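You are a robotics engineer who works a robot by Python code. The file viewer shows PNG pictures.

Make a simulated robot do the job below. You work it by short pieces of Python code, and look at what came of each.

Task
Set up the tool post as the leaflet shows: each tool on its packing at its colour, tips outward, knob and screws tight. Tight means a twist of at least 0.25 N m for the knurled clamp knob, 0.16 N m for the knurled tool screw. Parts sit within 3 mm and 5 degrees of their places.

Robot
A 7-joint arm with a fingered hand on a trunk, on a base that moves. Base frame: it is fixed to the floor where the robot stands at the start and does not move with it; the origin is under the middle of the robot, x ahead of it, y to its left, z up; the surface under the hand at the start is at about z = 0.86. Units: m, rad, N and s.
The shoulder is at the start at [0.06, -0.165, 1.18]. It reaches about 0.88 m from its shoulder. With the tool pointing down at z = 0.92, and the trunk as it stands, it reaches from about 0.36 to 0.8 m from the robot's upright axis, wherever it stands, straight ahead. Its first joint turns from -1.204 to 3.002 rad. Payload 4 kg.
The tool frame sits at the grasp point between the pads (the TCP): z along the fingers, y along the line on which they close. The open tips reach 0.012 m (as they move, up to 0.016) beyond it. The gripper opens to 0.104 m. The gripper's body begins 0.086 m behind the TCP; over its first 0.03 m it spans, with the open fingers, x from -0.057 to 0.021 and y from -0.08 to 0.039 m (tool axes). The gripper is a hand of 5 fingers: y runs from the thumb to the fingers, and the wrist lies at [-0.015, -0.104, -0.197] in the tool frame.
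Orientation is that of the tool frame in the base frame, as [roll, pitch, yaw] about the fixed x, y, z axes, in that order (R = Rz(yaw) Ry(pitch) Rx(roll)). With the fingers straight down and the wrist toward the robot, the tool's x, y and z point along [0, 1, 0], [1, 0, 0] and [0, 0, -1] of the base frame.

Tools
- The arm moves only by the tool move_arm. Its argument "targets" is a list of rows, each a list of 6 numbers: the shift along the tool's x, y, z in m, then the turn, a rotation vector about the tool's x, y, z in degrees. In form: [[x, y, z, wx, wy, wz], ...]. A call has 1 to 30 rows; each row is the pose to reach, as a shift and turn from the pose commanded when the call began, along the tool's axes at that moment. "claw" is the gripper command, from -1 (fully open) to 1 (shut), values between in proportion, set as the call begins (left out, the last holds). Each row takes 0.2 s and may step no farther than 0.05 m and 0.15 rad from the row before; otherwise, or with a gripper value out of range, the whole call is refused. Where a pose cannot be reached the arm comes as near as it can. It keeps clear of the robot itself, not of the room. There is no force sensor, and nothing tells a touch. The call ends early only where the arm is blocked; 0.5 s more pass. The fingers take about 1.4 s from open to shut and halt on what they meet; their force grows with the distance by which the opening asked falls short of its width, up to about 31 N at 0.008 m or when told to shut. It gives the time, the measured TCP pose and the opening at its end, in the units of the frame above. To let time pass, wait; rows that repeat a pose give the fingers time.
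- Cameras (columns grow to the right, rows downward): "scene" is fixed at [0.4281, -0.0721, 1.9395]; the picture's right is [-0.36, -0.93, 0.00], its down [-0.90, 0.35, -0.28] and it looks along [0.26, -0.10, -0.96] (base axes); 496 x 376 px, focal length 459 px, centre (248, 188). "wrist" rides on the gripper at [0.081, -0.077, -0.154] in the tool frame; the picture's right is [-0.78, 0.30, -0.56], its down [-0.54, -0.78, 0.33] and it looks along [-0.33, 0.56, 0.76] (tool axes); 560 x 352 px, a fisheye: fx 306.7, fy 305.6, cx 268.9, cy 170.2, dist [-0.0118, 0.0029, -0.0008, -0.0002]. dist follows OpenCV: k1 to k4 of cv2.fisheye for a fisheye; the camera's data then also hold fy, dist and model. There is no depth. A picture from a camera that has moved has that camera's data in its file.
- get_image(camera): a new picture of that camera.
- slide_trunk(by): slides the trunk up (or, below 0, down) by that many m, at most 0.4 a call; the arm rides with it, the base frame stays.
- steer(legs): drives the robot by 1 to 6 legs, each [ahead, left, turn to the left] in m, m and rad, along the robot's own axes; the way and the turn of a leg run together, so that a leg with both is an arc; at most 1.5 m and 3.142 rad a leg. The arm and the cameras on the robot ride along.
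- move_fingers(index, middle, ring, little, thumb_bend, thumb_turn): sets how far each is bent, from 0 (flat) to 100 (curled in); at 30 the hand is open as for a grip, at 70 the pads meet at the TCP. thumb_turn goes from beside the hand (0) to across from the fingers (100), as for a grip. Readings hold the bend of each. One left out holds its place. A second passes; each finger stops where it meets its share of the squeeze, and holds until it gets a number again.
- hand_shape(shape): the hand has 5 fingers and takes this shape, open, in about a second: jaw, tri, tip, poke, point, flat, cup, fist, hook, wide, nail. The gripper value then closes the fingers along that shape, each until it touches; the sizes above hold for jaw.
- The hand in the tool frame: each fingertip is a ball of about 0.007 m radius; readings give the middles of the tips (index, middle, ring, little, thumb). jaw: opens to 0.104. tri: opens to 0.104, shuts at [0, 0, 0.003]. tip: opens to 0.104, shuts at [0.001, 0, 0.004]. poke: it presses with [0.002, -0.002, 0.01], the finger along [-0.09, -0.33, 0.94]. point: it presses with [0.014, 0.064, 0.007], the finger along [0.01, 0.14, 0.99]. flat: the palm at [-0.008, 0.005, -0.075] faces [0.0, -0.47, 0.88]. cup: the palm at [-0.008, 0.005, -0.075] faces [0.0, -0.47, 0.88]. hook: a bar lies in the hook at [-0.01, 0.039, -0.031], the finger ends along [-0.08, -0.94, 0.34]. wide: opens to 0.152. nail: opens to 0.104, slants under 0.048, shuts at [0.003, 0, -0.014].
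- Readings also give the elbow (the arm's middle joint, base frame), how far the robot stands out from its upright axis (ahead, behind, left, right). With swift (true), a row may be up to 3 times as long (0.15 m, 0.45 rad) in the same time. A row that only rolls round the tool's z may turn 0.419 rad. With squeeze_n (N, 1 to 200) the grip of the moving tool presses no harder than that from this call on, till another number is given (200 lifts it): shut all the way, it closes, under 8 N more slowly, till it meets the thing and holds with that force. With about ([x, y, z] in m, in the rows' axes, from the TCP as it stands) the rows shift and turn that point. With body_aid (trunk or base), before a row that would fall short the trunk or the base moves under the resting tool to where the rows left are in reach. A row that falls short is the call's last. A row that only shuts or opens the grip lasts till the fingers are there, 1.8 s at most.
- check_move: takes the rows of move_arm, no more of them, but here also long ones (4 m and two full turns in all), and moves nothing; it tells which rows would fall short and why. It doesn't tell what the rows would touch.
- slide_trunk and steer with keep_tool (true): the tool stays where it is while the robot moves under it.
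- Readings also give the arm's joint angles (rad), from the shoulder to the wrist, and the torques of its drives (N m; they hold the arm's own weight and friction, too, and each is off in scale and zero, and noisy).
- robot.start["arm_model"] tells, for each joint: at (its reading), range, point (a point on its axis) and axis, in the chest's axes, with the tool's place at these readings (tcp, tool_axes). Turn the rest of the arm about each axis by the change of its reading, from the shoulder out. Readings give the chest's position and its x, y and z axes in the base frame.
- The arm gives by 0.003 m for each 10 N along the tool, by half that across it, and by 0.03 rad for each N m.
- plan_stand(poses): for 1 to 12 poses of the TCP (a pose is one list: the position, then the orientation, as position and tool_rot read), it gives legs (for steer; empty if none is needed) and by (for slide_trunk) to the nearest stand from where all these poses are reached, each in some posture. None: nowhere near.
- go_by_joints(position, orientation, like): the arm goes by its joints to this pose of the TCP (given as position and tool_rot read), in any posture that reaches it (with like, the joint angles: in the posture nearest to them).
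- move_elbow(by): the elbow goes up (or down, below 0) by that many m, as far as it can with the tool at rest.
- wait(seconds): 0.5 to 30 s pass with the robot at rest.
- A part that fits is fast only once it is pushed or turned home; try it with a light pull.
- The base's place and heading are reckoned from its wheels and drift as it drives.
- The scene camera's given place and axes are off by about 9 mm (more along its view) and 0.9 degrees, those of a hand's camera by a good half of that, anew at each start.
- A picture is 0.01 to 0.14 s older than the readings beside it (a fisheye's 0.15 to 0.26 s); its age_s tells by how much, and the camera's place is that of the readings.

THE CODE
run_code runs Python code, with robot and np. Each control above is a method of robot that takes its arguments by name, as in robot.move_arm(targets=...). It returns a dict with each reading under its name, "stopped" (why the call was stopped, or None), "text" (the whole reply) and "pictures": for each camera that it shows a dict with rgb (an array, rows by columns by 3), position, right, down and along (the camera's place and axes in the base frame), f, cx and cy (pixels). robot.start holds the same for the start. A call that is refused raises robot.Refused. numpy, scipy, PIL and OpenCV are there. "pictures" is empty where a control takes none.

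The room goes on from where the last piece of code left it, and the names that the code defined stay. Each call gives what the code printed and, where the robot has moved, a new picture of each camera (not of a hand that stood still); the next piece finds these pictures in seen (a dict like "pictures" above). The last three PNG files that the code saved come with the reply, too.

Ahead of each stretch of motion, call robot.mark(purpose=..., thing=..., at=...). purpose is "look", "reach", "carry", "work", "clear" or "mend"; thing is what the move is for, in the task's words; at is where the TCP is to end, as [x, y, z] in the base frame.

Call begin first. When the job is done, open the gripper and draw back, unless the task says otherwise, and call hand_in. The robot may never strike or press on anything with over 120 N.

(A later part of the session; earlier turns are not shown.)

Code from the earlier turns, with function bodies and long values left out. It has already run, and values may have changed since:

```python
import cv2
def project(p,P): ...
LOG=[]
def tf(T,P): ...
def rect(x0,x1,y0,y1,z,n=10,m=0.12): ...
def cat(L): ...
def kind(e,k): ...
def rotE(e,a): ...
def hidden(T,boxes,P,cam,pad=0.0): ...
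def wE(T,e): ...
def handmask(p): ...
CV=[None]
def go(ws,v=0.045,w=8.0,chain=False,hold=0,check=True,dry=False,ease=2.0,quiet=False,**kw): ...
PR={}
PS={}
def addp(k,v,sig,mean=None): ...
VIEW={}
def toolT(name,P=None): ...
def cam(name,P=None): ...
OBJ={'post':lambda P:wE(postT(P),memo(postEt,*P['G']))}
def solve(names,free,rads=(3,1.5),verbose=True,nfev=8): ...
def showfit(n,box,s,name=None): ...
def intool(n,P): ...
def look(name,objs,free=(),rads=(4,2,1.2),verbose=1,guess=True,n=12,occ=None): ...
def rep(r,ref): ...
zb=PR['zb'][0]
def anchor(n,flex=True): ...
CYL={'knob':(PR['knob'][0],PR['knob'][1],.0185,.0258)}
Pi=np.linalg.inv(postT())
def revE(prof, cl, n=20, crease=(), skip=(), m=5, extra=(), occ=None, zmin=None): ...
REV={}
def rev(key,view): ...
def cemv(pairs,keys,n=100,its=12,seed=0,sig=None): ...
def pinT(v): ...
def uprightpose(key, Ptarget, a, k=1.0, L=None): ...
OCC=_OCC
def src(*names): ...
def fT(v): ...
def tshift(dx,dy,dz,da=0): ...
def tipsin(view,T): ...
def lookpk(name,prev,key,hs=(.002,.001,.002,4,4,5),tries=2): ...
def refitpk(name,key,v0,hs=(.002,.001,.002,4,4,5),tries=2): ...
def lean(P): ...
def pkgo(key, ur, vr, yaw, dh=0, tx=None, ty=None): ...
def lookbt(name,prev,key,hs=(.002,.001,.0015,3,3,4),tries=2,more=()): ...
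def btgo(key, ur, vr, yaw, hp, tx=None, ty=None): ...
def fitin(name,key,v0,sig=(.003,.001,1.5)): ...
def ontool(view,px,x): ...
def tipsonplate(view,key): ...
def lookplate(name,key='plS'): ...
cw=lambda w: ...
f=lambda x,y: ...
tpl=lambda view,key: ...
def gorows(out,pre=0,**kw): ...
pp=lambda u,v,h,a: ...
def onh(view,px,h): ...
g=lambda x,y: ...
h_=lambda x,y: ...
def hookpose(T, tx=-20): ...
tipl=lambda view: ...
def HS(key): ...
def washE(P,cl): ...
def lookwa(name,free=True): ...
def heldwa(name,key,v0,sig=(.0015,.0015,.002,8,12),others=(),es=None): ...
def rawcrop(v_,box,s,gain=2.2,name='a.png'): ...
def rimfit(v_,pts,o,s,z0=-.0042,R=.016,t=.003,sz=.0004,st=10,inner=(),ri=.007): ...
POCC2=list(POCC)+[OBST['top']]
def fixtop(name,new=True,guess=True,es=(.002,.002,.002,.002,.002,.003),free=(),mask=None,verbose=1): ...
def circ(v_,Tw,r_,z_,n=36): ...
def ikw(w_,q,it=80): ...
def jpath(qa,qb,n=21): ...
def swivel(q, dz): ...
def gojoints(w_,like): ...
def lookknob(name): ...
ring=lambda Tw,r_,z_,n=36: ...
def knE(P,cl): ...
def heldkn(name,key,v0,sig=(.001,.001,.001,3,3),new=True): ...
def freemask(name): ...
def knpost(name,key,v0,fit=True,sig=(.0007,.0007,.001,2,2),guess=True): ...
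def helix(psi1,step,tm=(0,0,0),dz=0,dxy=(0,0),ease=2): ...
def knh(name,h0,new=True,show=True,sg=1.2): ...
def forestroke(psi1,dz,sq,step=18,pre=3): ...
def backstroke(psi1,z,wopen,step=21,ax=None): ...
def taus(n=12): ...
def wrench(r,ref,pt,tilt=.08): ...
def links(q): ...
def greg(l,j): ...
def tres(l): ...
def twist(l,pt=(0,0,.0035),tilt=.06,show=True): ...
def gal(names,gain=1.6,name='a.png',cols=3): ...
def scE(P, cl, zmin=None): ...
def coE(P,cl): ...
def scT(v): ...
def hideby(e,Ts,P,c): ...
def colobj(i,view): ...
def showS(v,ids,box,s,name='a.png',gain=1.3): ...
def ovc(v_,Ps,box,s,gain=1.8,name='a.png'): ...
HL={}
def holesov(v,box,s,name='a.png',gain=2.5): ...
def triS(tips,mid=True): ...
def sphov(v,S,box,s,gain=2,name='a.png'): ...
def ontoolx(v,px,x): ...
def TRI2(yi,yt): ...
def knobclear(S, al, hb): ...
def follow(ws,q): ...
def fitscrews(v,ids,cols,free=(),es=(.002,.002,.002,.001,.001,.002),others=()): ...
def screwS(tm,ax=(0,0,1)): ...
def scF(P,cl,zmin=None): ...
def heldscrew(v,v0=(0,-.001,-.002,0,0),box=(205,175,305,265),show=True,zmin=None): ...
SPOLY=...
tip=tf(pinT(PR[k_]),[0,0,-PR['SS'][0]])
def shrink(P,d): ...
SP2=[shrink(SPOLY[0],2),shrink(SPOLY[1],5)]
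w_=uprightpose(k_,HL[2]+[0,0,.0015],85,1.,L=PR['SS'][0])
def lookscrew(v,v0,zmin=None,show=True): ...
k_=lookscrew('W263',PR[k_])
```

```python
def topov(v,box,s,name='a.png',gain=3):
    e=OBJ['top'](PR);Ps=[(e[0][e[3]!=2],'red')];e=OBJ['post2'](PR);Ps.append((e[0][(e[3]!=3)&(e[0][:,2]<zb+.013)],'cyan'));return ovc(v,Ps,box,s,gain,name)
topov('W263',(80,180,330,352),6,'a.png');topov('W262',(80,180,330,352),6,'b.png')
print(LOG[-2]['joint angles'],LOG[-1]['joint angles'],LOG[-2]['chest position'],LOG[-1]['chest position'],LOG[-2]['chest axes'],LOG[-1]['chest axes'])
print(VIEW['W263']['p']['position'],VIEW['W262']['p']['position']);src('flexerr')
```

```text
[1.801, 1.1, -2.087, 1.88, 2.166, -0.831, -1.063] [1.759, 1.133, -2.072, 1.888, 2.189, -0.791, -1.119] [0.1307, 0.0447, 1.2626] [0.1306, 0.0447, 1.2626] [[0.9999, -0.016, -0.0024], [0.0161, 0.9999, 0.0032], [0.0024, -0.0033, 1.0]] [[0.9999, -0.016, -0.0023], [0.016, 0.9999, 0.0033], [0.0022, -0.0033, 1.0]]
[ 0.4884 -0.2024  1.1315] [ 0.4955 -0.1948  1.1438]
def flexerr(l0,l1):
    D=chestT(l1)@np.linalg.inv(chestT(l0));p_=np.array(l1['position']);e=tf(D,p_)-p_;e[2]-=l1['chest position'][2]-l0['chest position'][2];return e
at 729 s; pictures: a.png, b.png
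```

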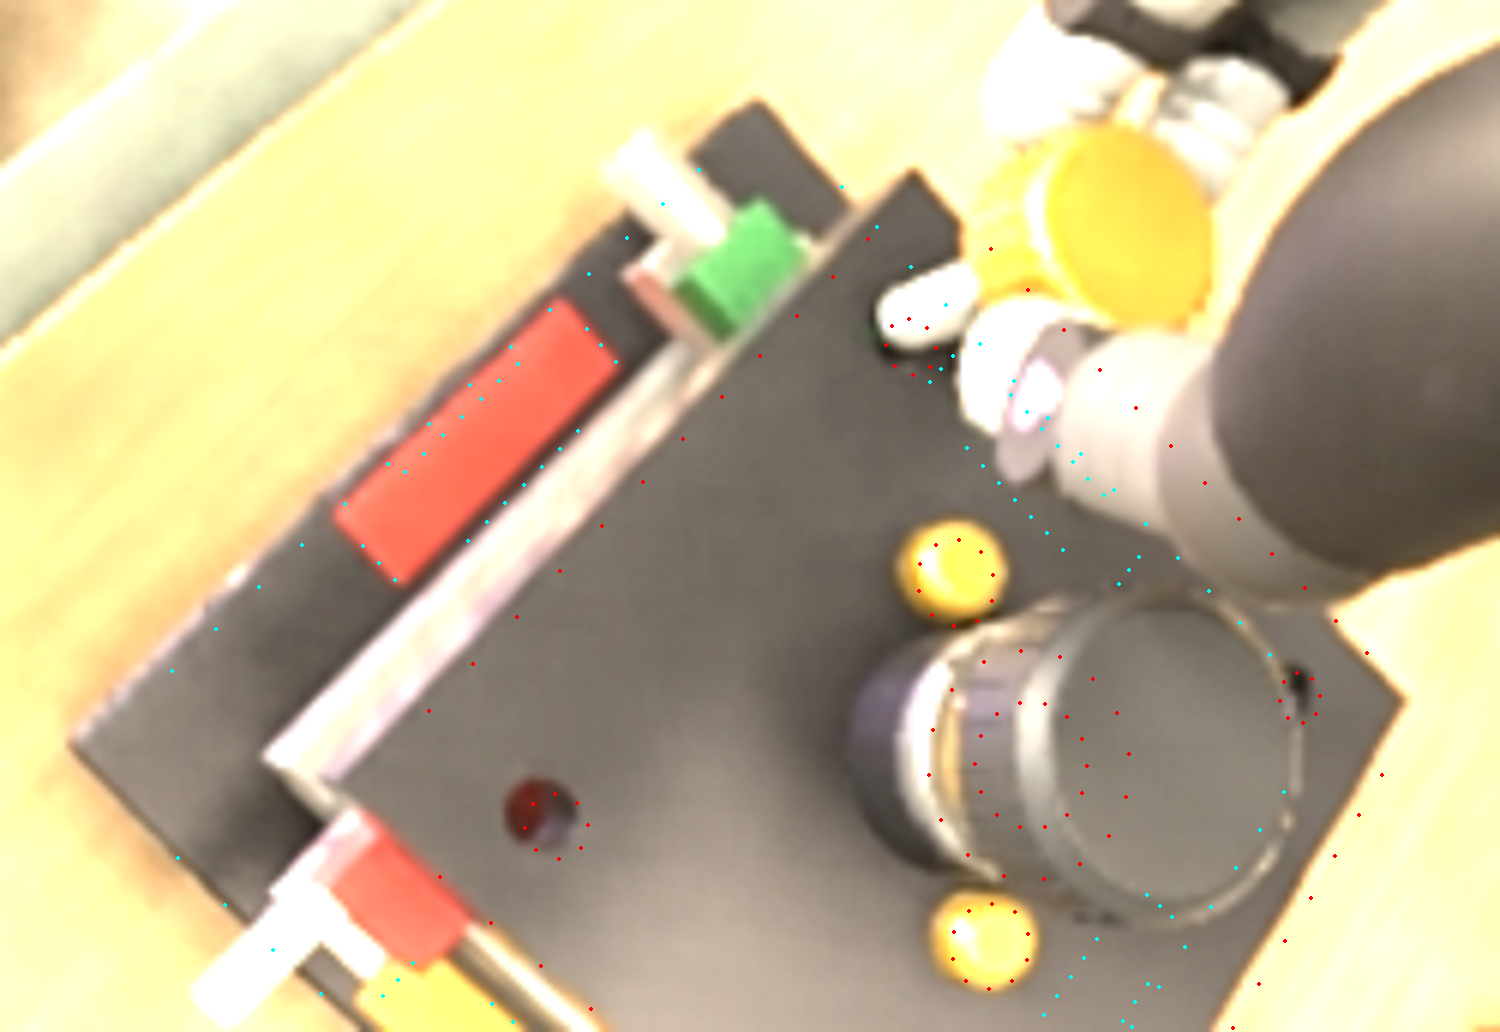

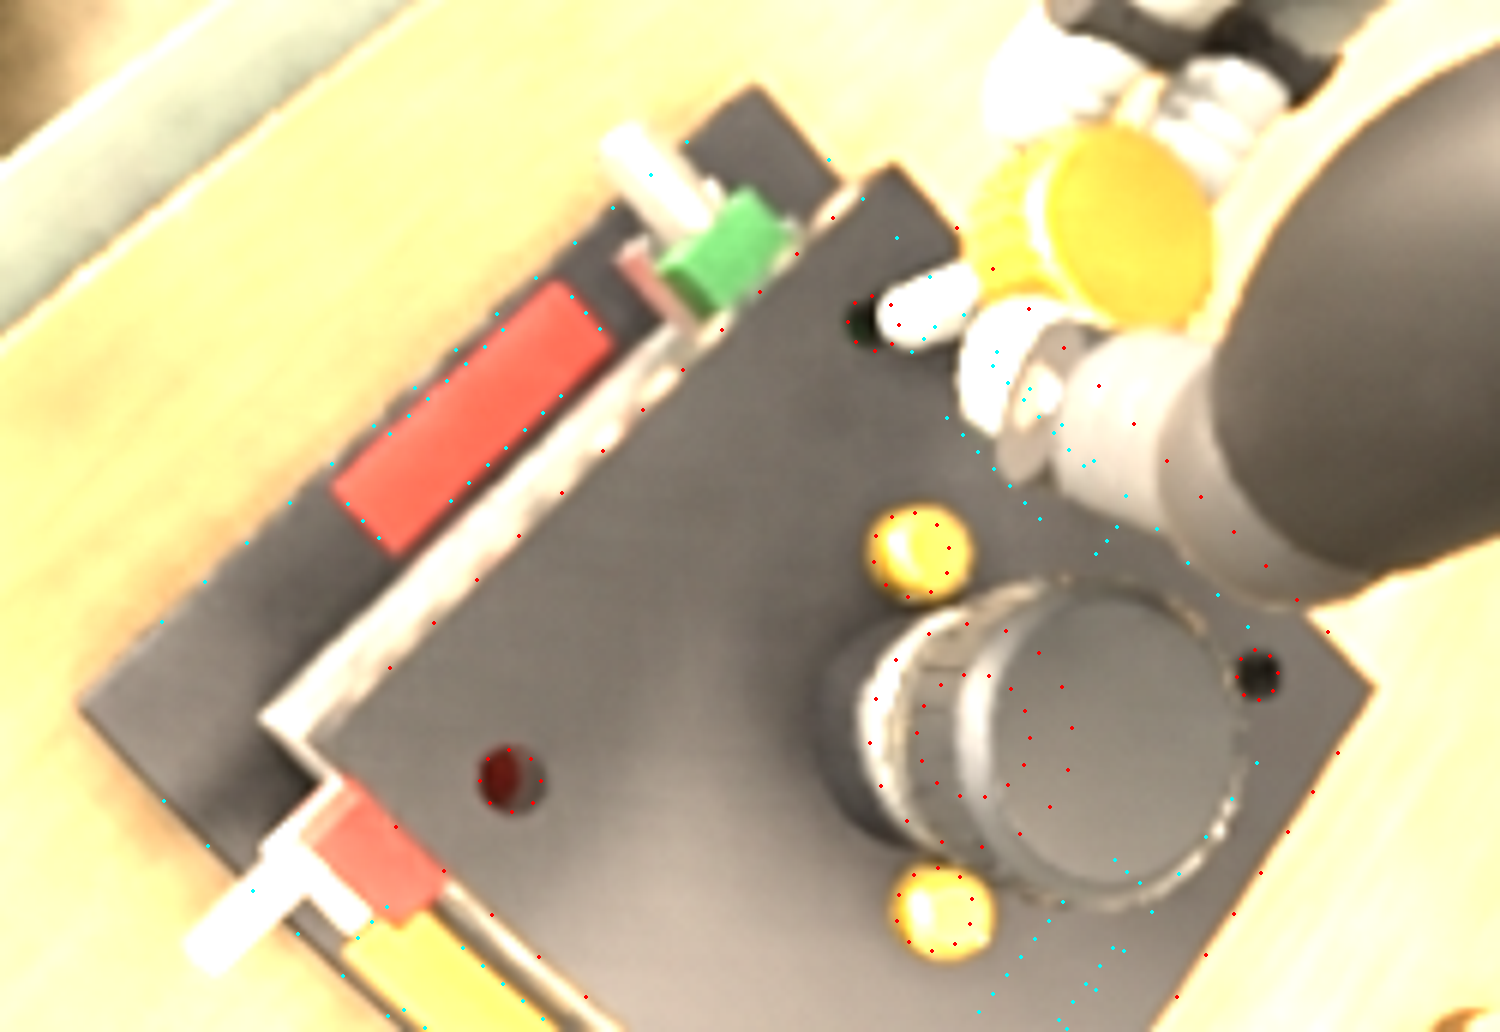

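```python
INST={}   # installed screws: hole -> head top height
def cylhide(e,c,cyls):
    Pp,D,N,K=e;v=c-Pp;v/=np.linalg.norm(v,axis=1)[:,None];Q=Pp[:,None]+v[:,None]*np.linspace(.001,.16,110)[None,:,None];hid=np.zeros(len(Pp),bool)
    for (x,y,rr,h0,h1) in cyls: hid|=((np.hypot(Q[...,0]-x,Q[...,1]-y)<rr)&(Q[...,2]>zb+h0)&(Q[...,2]<zb+h1)).any(1)
    return Pp,D,N,np.where(hid,3,K)
def cyls_():
    L=[(.6073,-.1775,.0175,.06,.094),(.6073,-.1775,.0203,.092,.108)]+[(*CYL[k][:2],.0075,.06,.0695) for k in('pinA','pinB')]
    for k,h in INST.items(): L+=[(*HL[k][:2],.0055,.06,h),(*HL[k][:2],.014,h-.015,h+.001)]
    return L
def top2E():
    a,t=PR['PG'][:2];L=[kind(rect(-a,a,-a,a,t,20),1),kind(rect(-a,a,-a,a,0,12),2)]
    for k in range(4): L.append(rotE(kind(circ(-.0365,-.0422,t,.0041,14),0),90*k))
    return wE(fT(PR['top']),cat(L))
def fix2(v,new=True,guess=True,es=(.0015,.0015,.001,.001,.001,.002),verbose=1,polys=None):
    if new: look(v,[],guess=guess)
    V=VIEW[v];V['occ']=POCC2;c=cam(v)['position']
    if polys is not None: V['p']['polys']=polys
    e1=cylhide(top2E(),c,cyls_());e2=OBJ['post2'](PR);e2=cylhide(e2,c,cyls_());K=e2[3].copy()
    for T,B in OCC()+POCC2: K[hidden(T,B,e2[0],c)]=3
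    e2=e2[:3]+(K,);m=cv2.dilate(handmask(V['p']),np.ones((9,9),np.uint8));out=[]
    for e in(e1,e2):
        uv=project(cam(v),e[0]);bad=(uv[:,0]<4)|(uv[:,0]>555)|(uv[:,1]<4)|(uv[:,1]>347);bad[~bad]=m[uv[~bad,1].astype(int),uv[~bad,0].astype(int)]>0;out.append(e[:3]+(np.where(bad,3,e[3]),))
    OBJ['t2@'+v]=lambda P,e=out[0]:e;OBJ['p2@'+v]=lambda P,e=out[1]:e
    e0=PR['e_'+v].copy();best=None
    for sd in range(3):
        PR['e_'+v]=e0.copy();s_=cemv([(v,'t2@'+v),(v,'p2@'+v)],['e_'+v],n=60,its=10,sig=es,seed=sd)
        if best is None or s_[0]>best[0]: best=(s_[0],PR['e_'+v].copy())
    PR['e_'+v]=best[1];V.update(objs=['t2@'+v,'p2@'+v],M={});solve([v],[],(1.5,1.1),verbose=verbose)
for v in('W262','W263'):
    PR['e_'+v][:]=[0,-.002,0,0,0,0];fix2(v,new=False)
k_=heldscrew('W263',PR['hsW262'],show=False);print('hole in tool',intool('W263',HL[2])*1000);showfit('W263',(80,180,330,352),6,'a.png')
```

```text
e_W262 [-0.0004 -0.0023 -0.0001 -0.0013 -0.0011  0.0014] +- [0.0002 0.0002 0.0003 0.0017 0.0016 0.0015]
{'W262': (75, 0.1)} cost 14.9 3.6
e_W263 [ 0.0011 -0.0005 -0.0001  0.0004  0.0002  0.0007] +- [0.0002 0.0001 0.0003 0.0017 0.0016 0.0016]
{'W263': (66, 0.12)} cost 13.2 0.8
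(np.float64(40.0), array([-0.0022,  0.0024, -0.0014,  3.052 ,  1.2585]))
hsW263 [-0.0028  0.0022 -0.0011  2.6455  0.8367] +- [0.0003 0.0004 0.0006 0.2765 0.2109]
e_W263 [ 0.0011 -0.0005 -0.0001  0.0004  0.0002  0.0007] +- [0.0002 0.0001 0.0003 0.0017 0.0016 0.0016]
{'W263': (135, 0.16)} cost 37.4 1.0
tip in tool [-2.  -0.1 49.6] post [-43.5  37.4  63.4]
hole in tool [-2.3723 -1.5793 51.1311]
at 729 s; pictures: a.png
```

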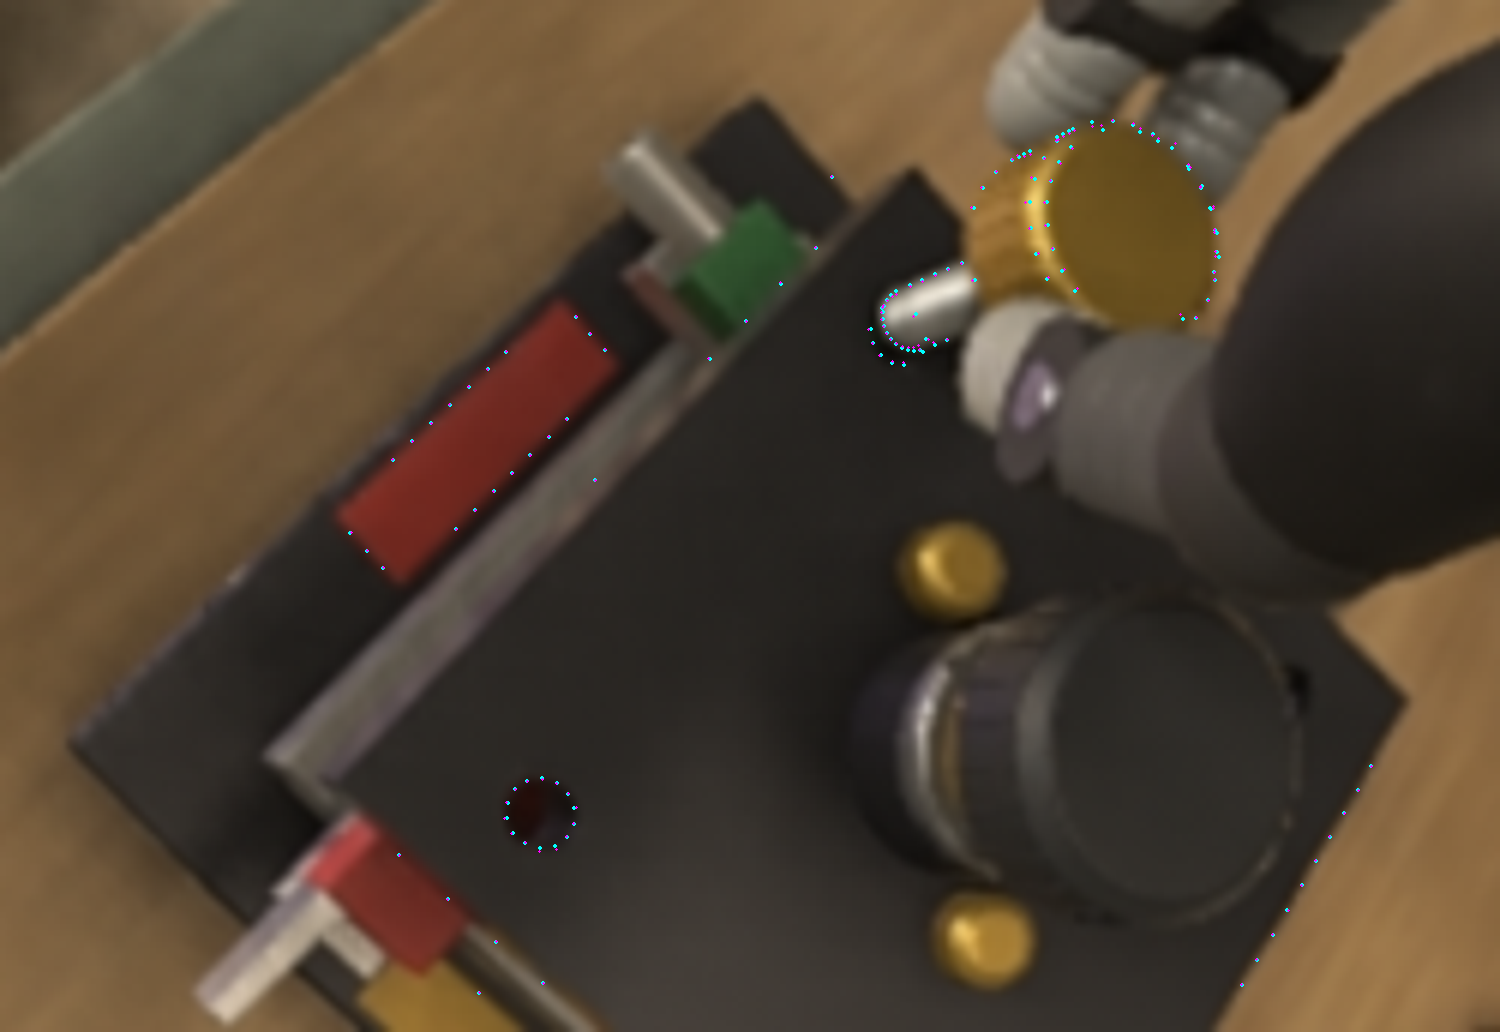

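```python
anchor('W263',flex=False);ref=LOG[-1]
r=go([tshift(-.4,-1.5,0),tshift(-.4,-1.6,5.5)],v=.002,chain=True,ease=1)
rep(r,ref)
fix2('W264',polys=SP2);k_=heldscrew('W264',PR['hsW263'],zmin=-.045);print('hole in tool',intool('W264',HL[2])*1000)
```

```text
t 730.0 pose [0.5786, -0.1267, 0.9769, 84.7166, -2.8985, -0.8598] w 0.0158 stopped None | err mm [-2.7  2.   0. ] [-0.1  -0.   -0.05]
   q [1.745, 1.134, -2.072, 1.883, 2.187, -0.785, -1.131] tau [15.09, -3.08, 7.02, 1.69, 0.46, 0.54, -0.13] tips [0.0092, 0.0127, 0.0046] [-0.0001, -0.0175, 0.0035] chest z 1.2626
z 0.9769 cmd 0.9769 F [0.1 0.1 0.8] tips [0.0092, 0.0127, 0.0046] [-0.0001, -0.0175, 0.0035] w 0.0158
e_W264 [ 0.0007 -0.0021  0.0004 -0.0014 -0.0006  0.0025] +- [0.0002 0.0001 0.0003 0.0018 0.0016 0.0016]
{'W264': (70, 0.11)} cost 19.4 4.4
(np.float64(41.4), array([-0.0027,  0.0017, -0.001 ,  3.1684,  2.017 ]))
hsW264 [-0.0026  0.0016 -0.0013  2.476   0.1401] +- [0.0004 0.0005 0.0008 0.6469 0.5242]
e_W264 [ 0.0007 -0.0021  0.0003 -0.0015 -0.0007  0.0024] +- [0.0002 0.0001 0.0003 0.0018 0.0016 0.0016]
{'W264': (125, 0.2)} cost 37.5 4.6
tip in tool [-2.4 -0.6 49.4] post [-42.7  36.1  58.8]
hole in tool [-2.6294 -0.2753 46.2863]
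at 730 s; pictures: scene, wrist, a.png
```

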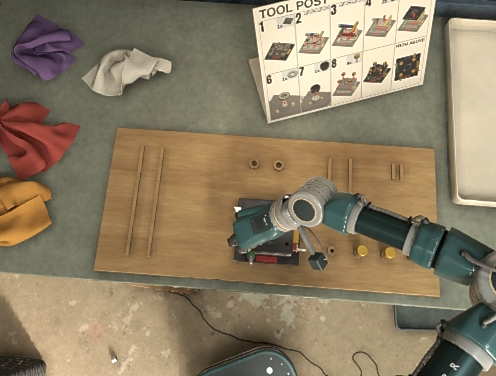

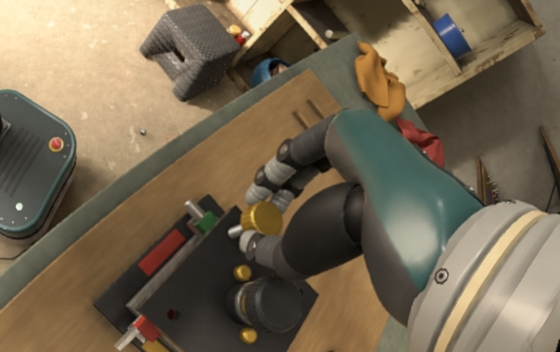

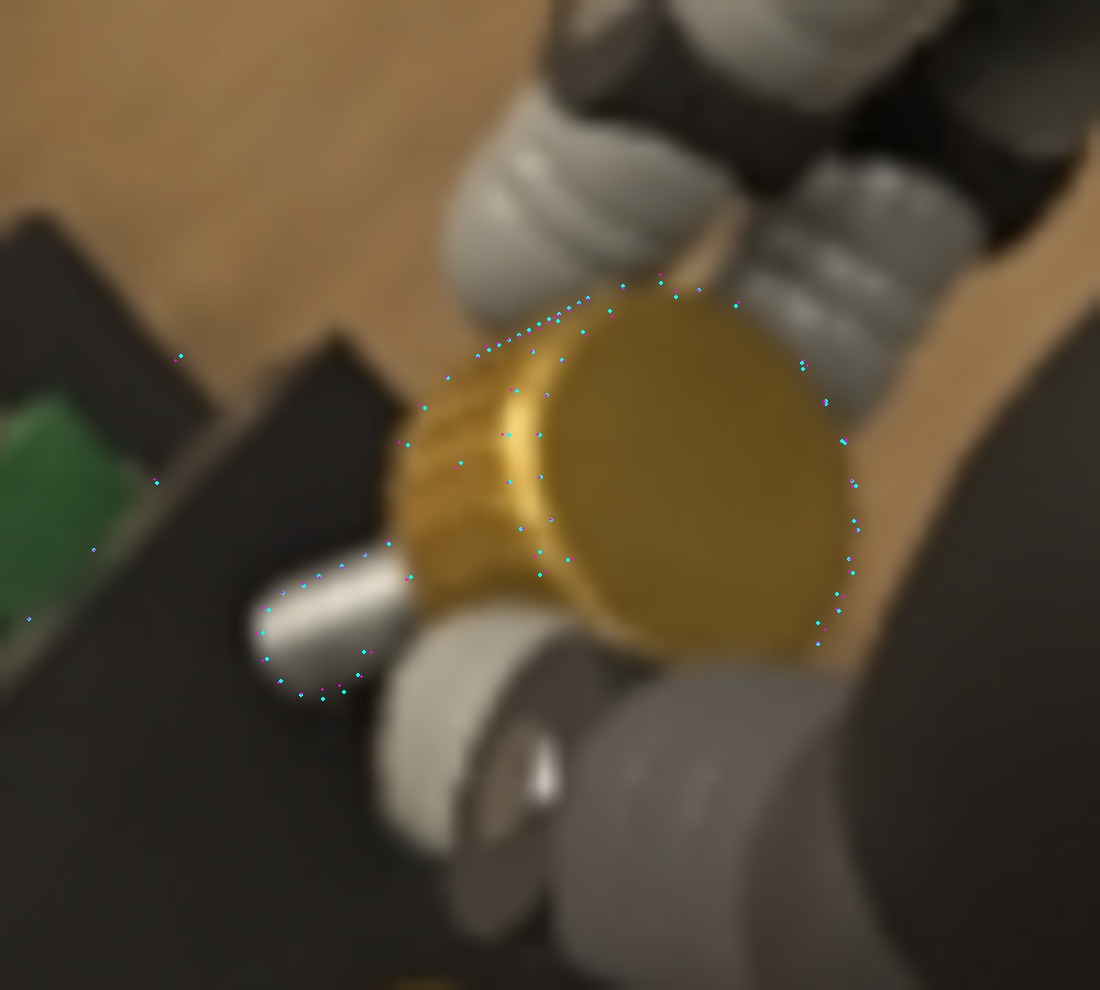

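```python
anchor('W264',flex=False);v=CV[0]
r=go([(v[:3]+[0,0,-.004],v[3],v[4],v[5])],v=.002,chain=True,ease=1)
rep(r,ref);twist(r)
fix2('W265',polys=SP2);k_=heldscrew('W265',PR['hsW264'],zmin=-.041);print('hole in tool',intool('W265',HL[2])*1000)
```

```text
t 730.9 pose [0.5809, -0.1277, 0.9746, 84.7166, -2.8985, -0.8598] w 0.0158 stopped None | err mm [0.3 0.7 1.1] [-0.07  0.06 -0.01]
   q [1.737, 1.131, -2.07, 1.878, 2.189, -0.78, -1.138] tau [15.72, -2.76, 7.07, 1.94, 0.41, 0.49, -0.09] tips [0.0092, 0.0127, 0.0046] [-0.0001, -0.0175, 0.0035] chest z 1.2626
z 0.9746 cmd 0.9735 F [ 0.5  0.7 -0.1] tips [0.0092, 0.0127, 0.0046] [-0.0001, -0.0175, 0.0035] w 0.0158
t 730.9 F tool [-0.   0.  -0.5] tilt M [ 0.01 -0.  ] twist cw 0.014 +- 0.051 res [ 0.4 -0.4  0.2  0.6 -0.6 -0.1  0.2] tips [[9.2, 12.7, 4.6], [-9.0, 15.1, 3.4], [-0.1, -17.5, 3.5]]
e_W265 [ 0.0016 -0.0019 -0.0001 -0.0007 -0.0012  0.0016] +- [0.0002 0.0002 0.0003 0.0018 0.0016 0.0016]
{'W265': (62, 0.1)} cost 9.1 3.9
(np.float64(40.8), array([-0.0027,  0.0017, -0.0013,  2.0581,  0.2188]))
hsW265 [-0.0025  0.0015 -0.0016  2.1296  0.3743] +- [0.0004 0.0005 0.0008 0.6634 0.5311]
e_W265 [ 0.0016 -0.0019 -0.0001 -0.0007 -0.0012  0.0016] +- [0.0002 0.0002 0.0003 0.0018 0.0016 0.0016]
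{'W265': (115, 0.13)} cost 27.2 4.0
tip in tool [-2.2 -0.4 49.2] post [-42.4  36.1  55.1]
hole in tool [-2.1554  0.1197 42.3975]
at 731 s; pictures: scene, wrist, a.png
```

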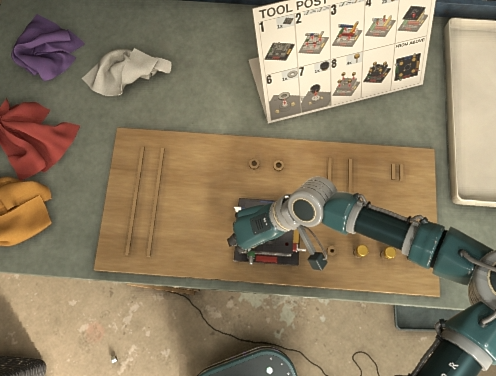

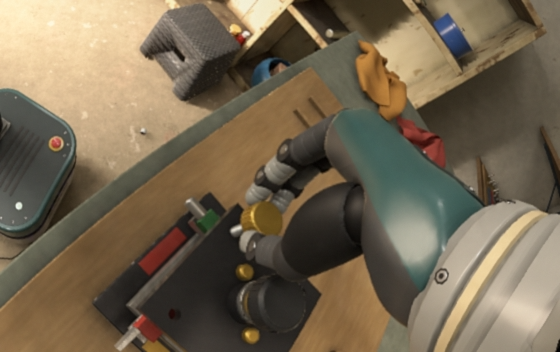

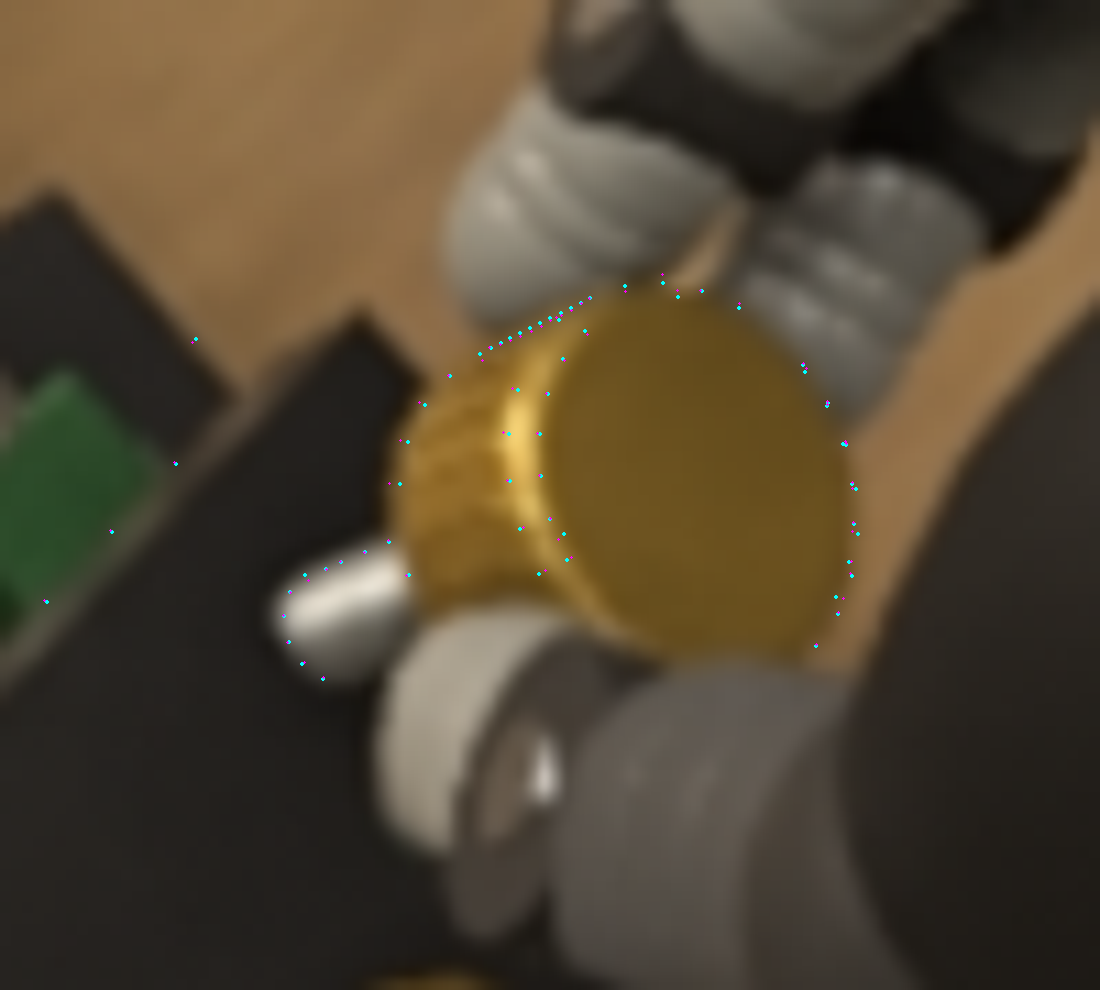

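```python
anchor('W265',flex=False);v=CV[0]
r=go([(v[:3]+[0,0,-.004],v[3],v[4],v[5])],v=.002,chain=True,ease=1)
rep(r,ref);twist(r)
fix2('W266',polys=SP2);k_=heldscrew('W266',PR['hsW265'],zmin=-.038);print('hole in tool',intool('W266',HL[2])*1000)
```

```text
t 732.0 pose [0.5813, -0.127, 0.9707, 84.7137, -2.8986, -0.7452] w 0.0153 stopped None | err mm [0.2 1.7 1.1] [-0.07  0.12  0.12]
   q [1.723, 1.124, -2.068, 1.869, 2.189, -0.773, -1.145] tau [16.2, -2.83, 7.43, 1.31, 0.34, 0.96, -0.11] tips [0.0082, 0.011, 0.004] [0.0008, -0.0148, 0.0013] chest z 1.2626
z 0.9707 cmd 0.9696 F [-1.6  0.1  0.2] tips [0.0082, 0.011, 0.004] [0.0008, -0.0148, 0.0013] w 0.0153
t 732.0 F tool [-1.9  0.9  0.1] tilt M [0.01 0.  ] twist cw 0.075 +- 0.051 res [ 0.4 -0.4  0.1  0.2 -0.3 -0.1  0.1] tips [[8.2, 11.0, 4.0], [-9.5, 15.5, 3.6], [0.8, -14.8, 1.3]]
e_W266 [ 0.0024 -0.0014 -0.0015  0.0002 -0.0006 -0.0007] +- [0.0002 0.0002 0.0003 0.0019 0.0019 0.0019]
{'W266': (40, 0.28)} cost 18.8 4.7
(np.float64(40.2), array([-0.003 ,  0.0019, -0.002 ,  3.3073,  1.3461]))
hsW266 [-0.0027  0.0024 -0.0024  4.3329  1.0878] +- [0.0004 0.0004 0.0008 0.6316 0.5278]
e_W266 [ 0.0022 -0.0017 -0.0014  0.0004 -0.0004 -0.0011] +- [0.0002 0.0002 0.0003 0.0019 0.0019 0.0019]
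{'W266': (89, 0.25)} cost 36.7 5.9
tip in tool [-1.7 -1.4 48.2] post [-40.5  35.8  49. ]
hole in tool [-0.0801  0.3904 35.4409]
at 732 s; pictures: scene, wrist, a.png
```

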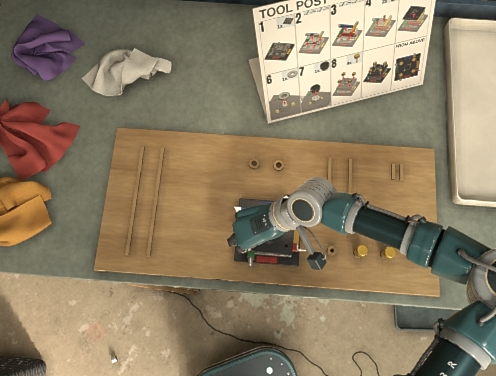

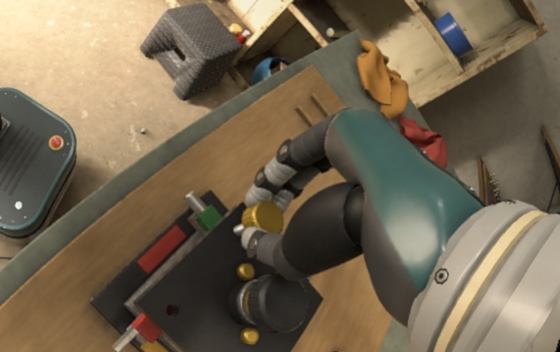

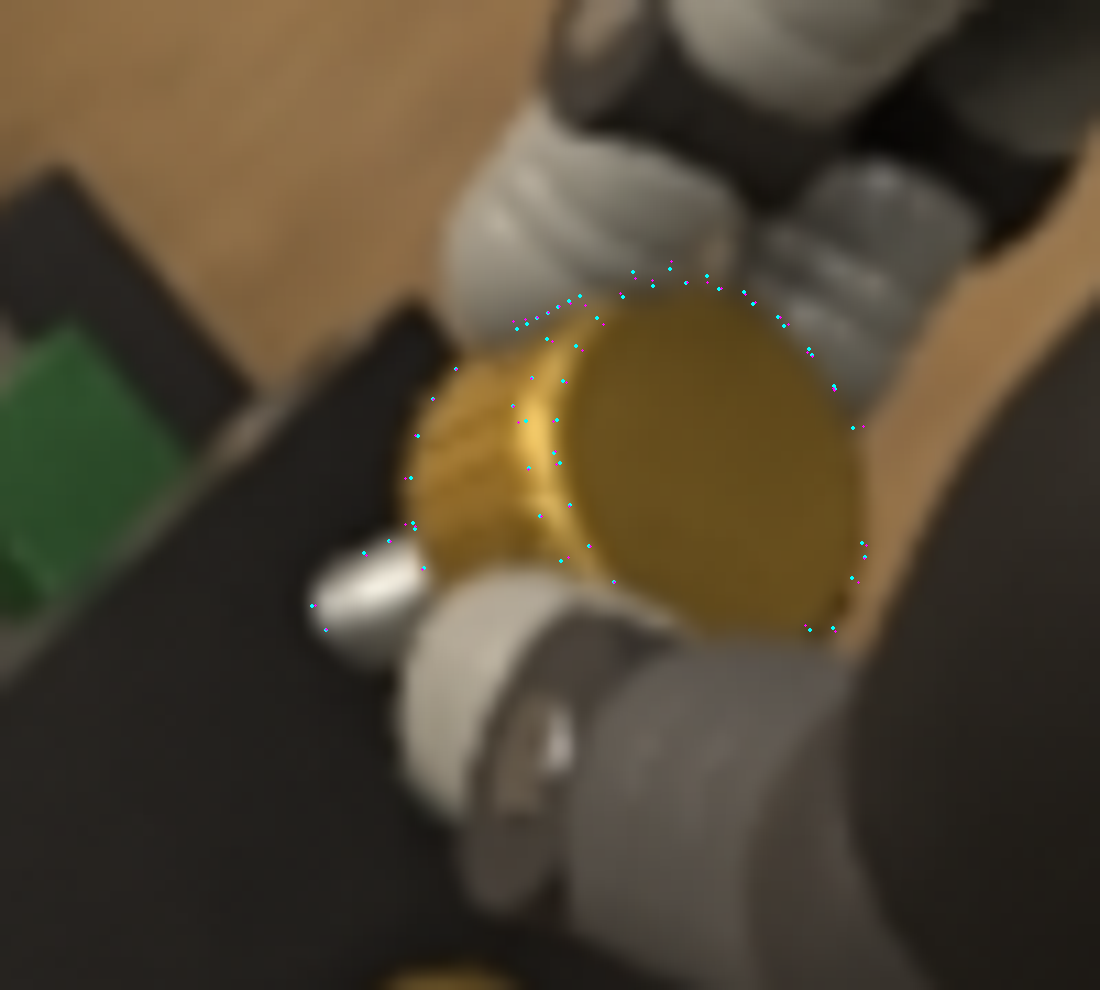

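```python
PR['e_W266'][:]=[.001,-.002,0,0,0,0.001];fix2('W266',new=False,es=(.001,.001,.001,.001,.001,.002));topov('W266',(70,180,330,352),6,'a.png',gain=2.5)
k_=heldscrew('W266',PR['hsW265'],zmin=-.038,show=False);print('hole in tool',intool('W266',HL[2])*1000)
```

```text
e_W266 [ 0.0022 -0.0017 -0.0013  0.0005 -0.0004 -0.0012] +- [0.0002 0.0002 0.0003 0.0019 0.0019 0.0019]
{'W266': (39, 0.23)} cost 15.5 4.6
(np.float64(40.2), array([-0.003 ,  0.0019, -0.002 ,  3.3073,  1.3461]))
hsW266 [-0.0027  0.0024 -0.0024  4.3329  1.0878] +- [0.0004 0.0004 0.0008 0.6316 0.5278]
e_W266 [ 0.0021 -0.0018 -0.0012  0.0004 -0.0005 -0.0011] +- [0.0002 0.0002 0.0003 0.0019 0.0019 0.0019]
{'W266': (90, 0.23)} cost 37.8 5.7
tip in tool [-1.7 -1.4 48.2] post [-40.6  35.6  49.2]
hole in tool [-0.1688  0.5394 35.6541]
at 732 s; pictures: a.png
```

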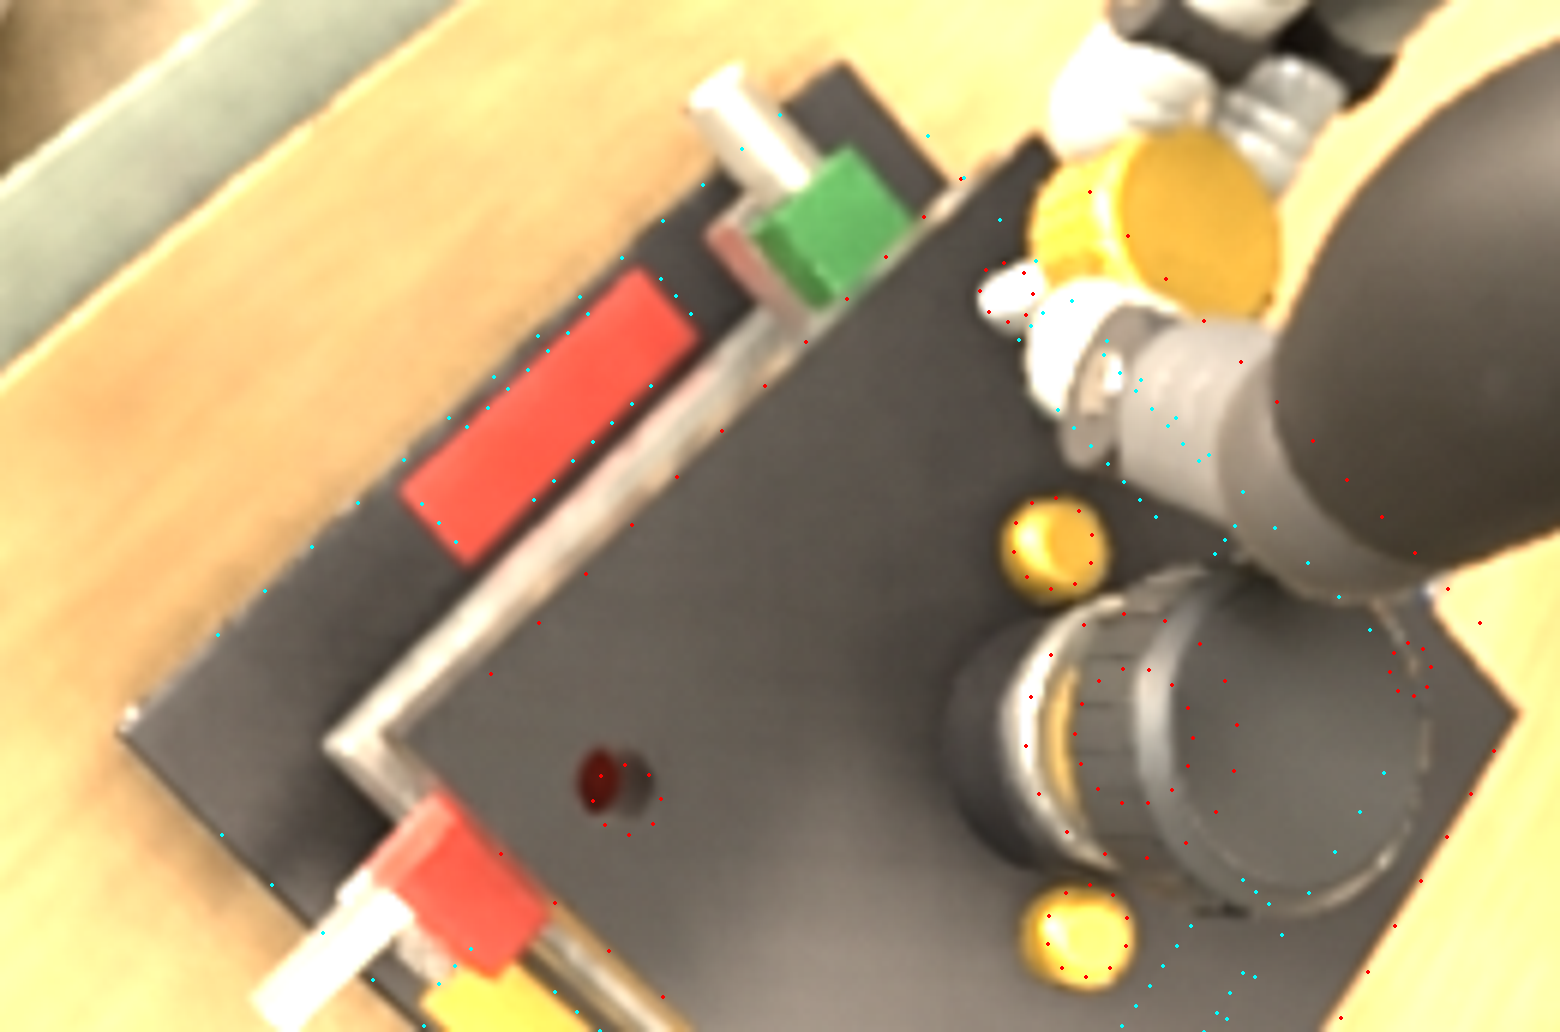

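```python
rawcrop('W265',(70,180,330,352),6,2.5,'a.png');rawcrop('W266',(70,180,330,352),6,2.5,'b.png')
print(PR['top'],PS['top'])
```

```text
[ 0.0001  0.0003  0.05   90.7701 -0.0498 -0.0201] (array([ 0.    ,  0.    ,  0.0498, 90.3   ,  0.    ,  0.    ]), array([0.0003, 0.0003, 0.0003, 0.6   , 0.15  , 0.15  ]))
at 732 s; pictures: a.png, b.png
```

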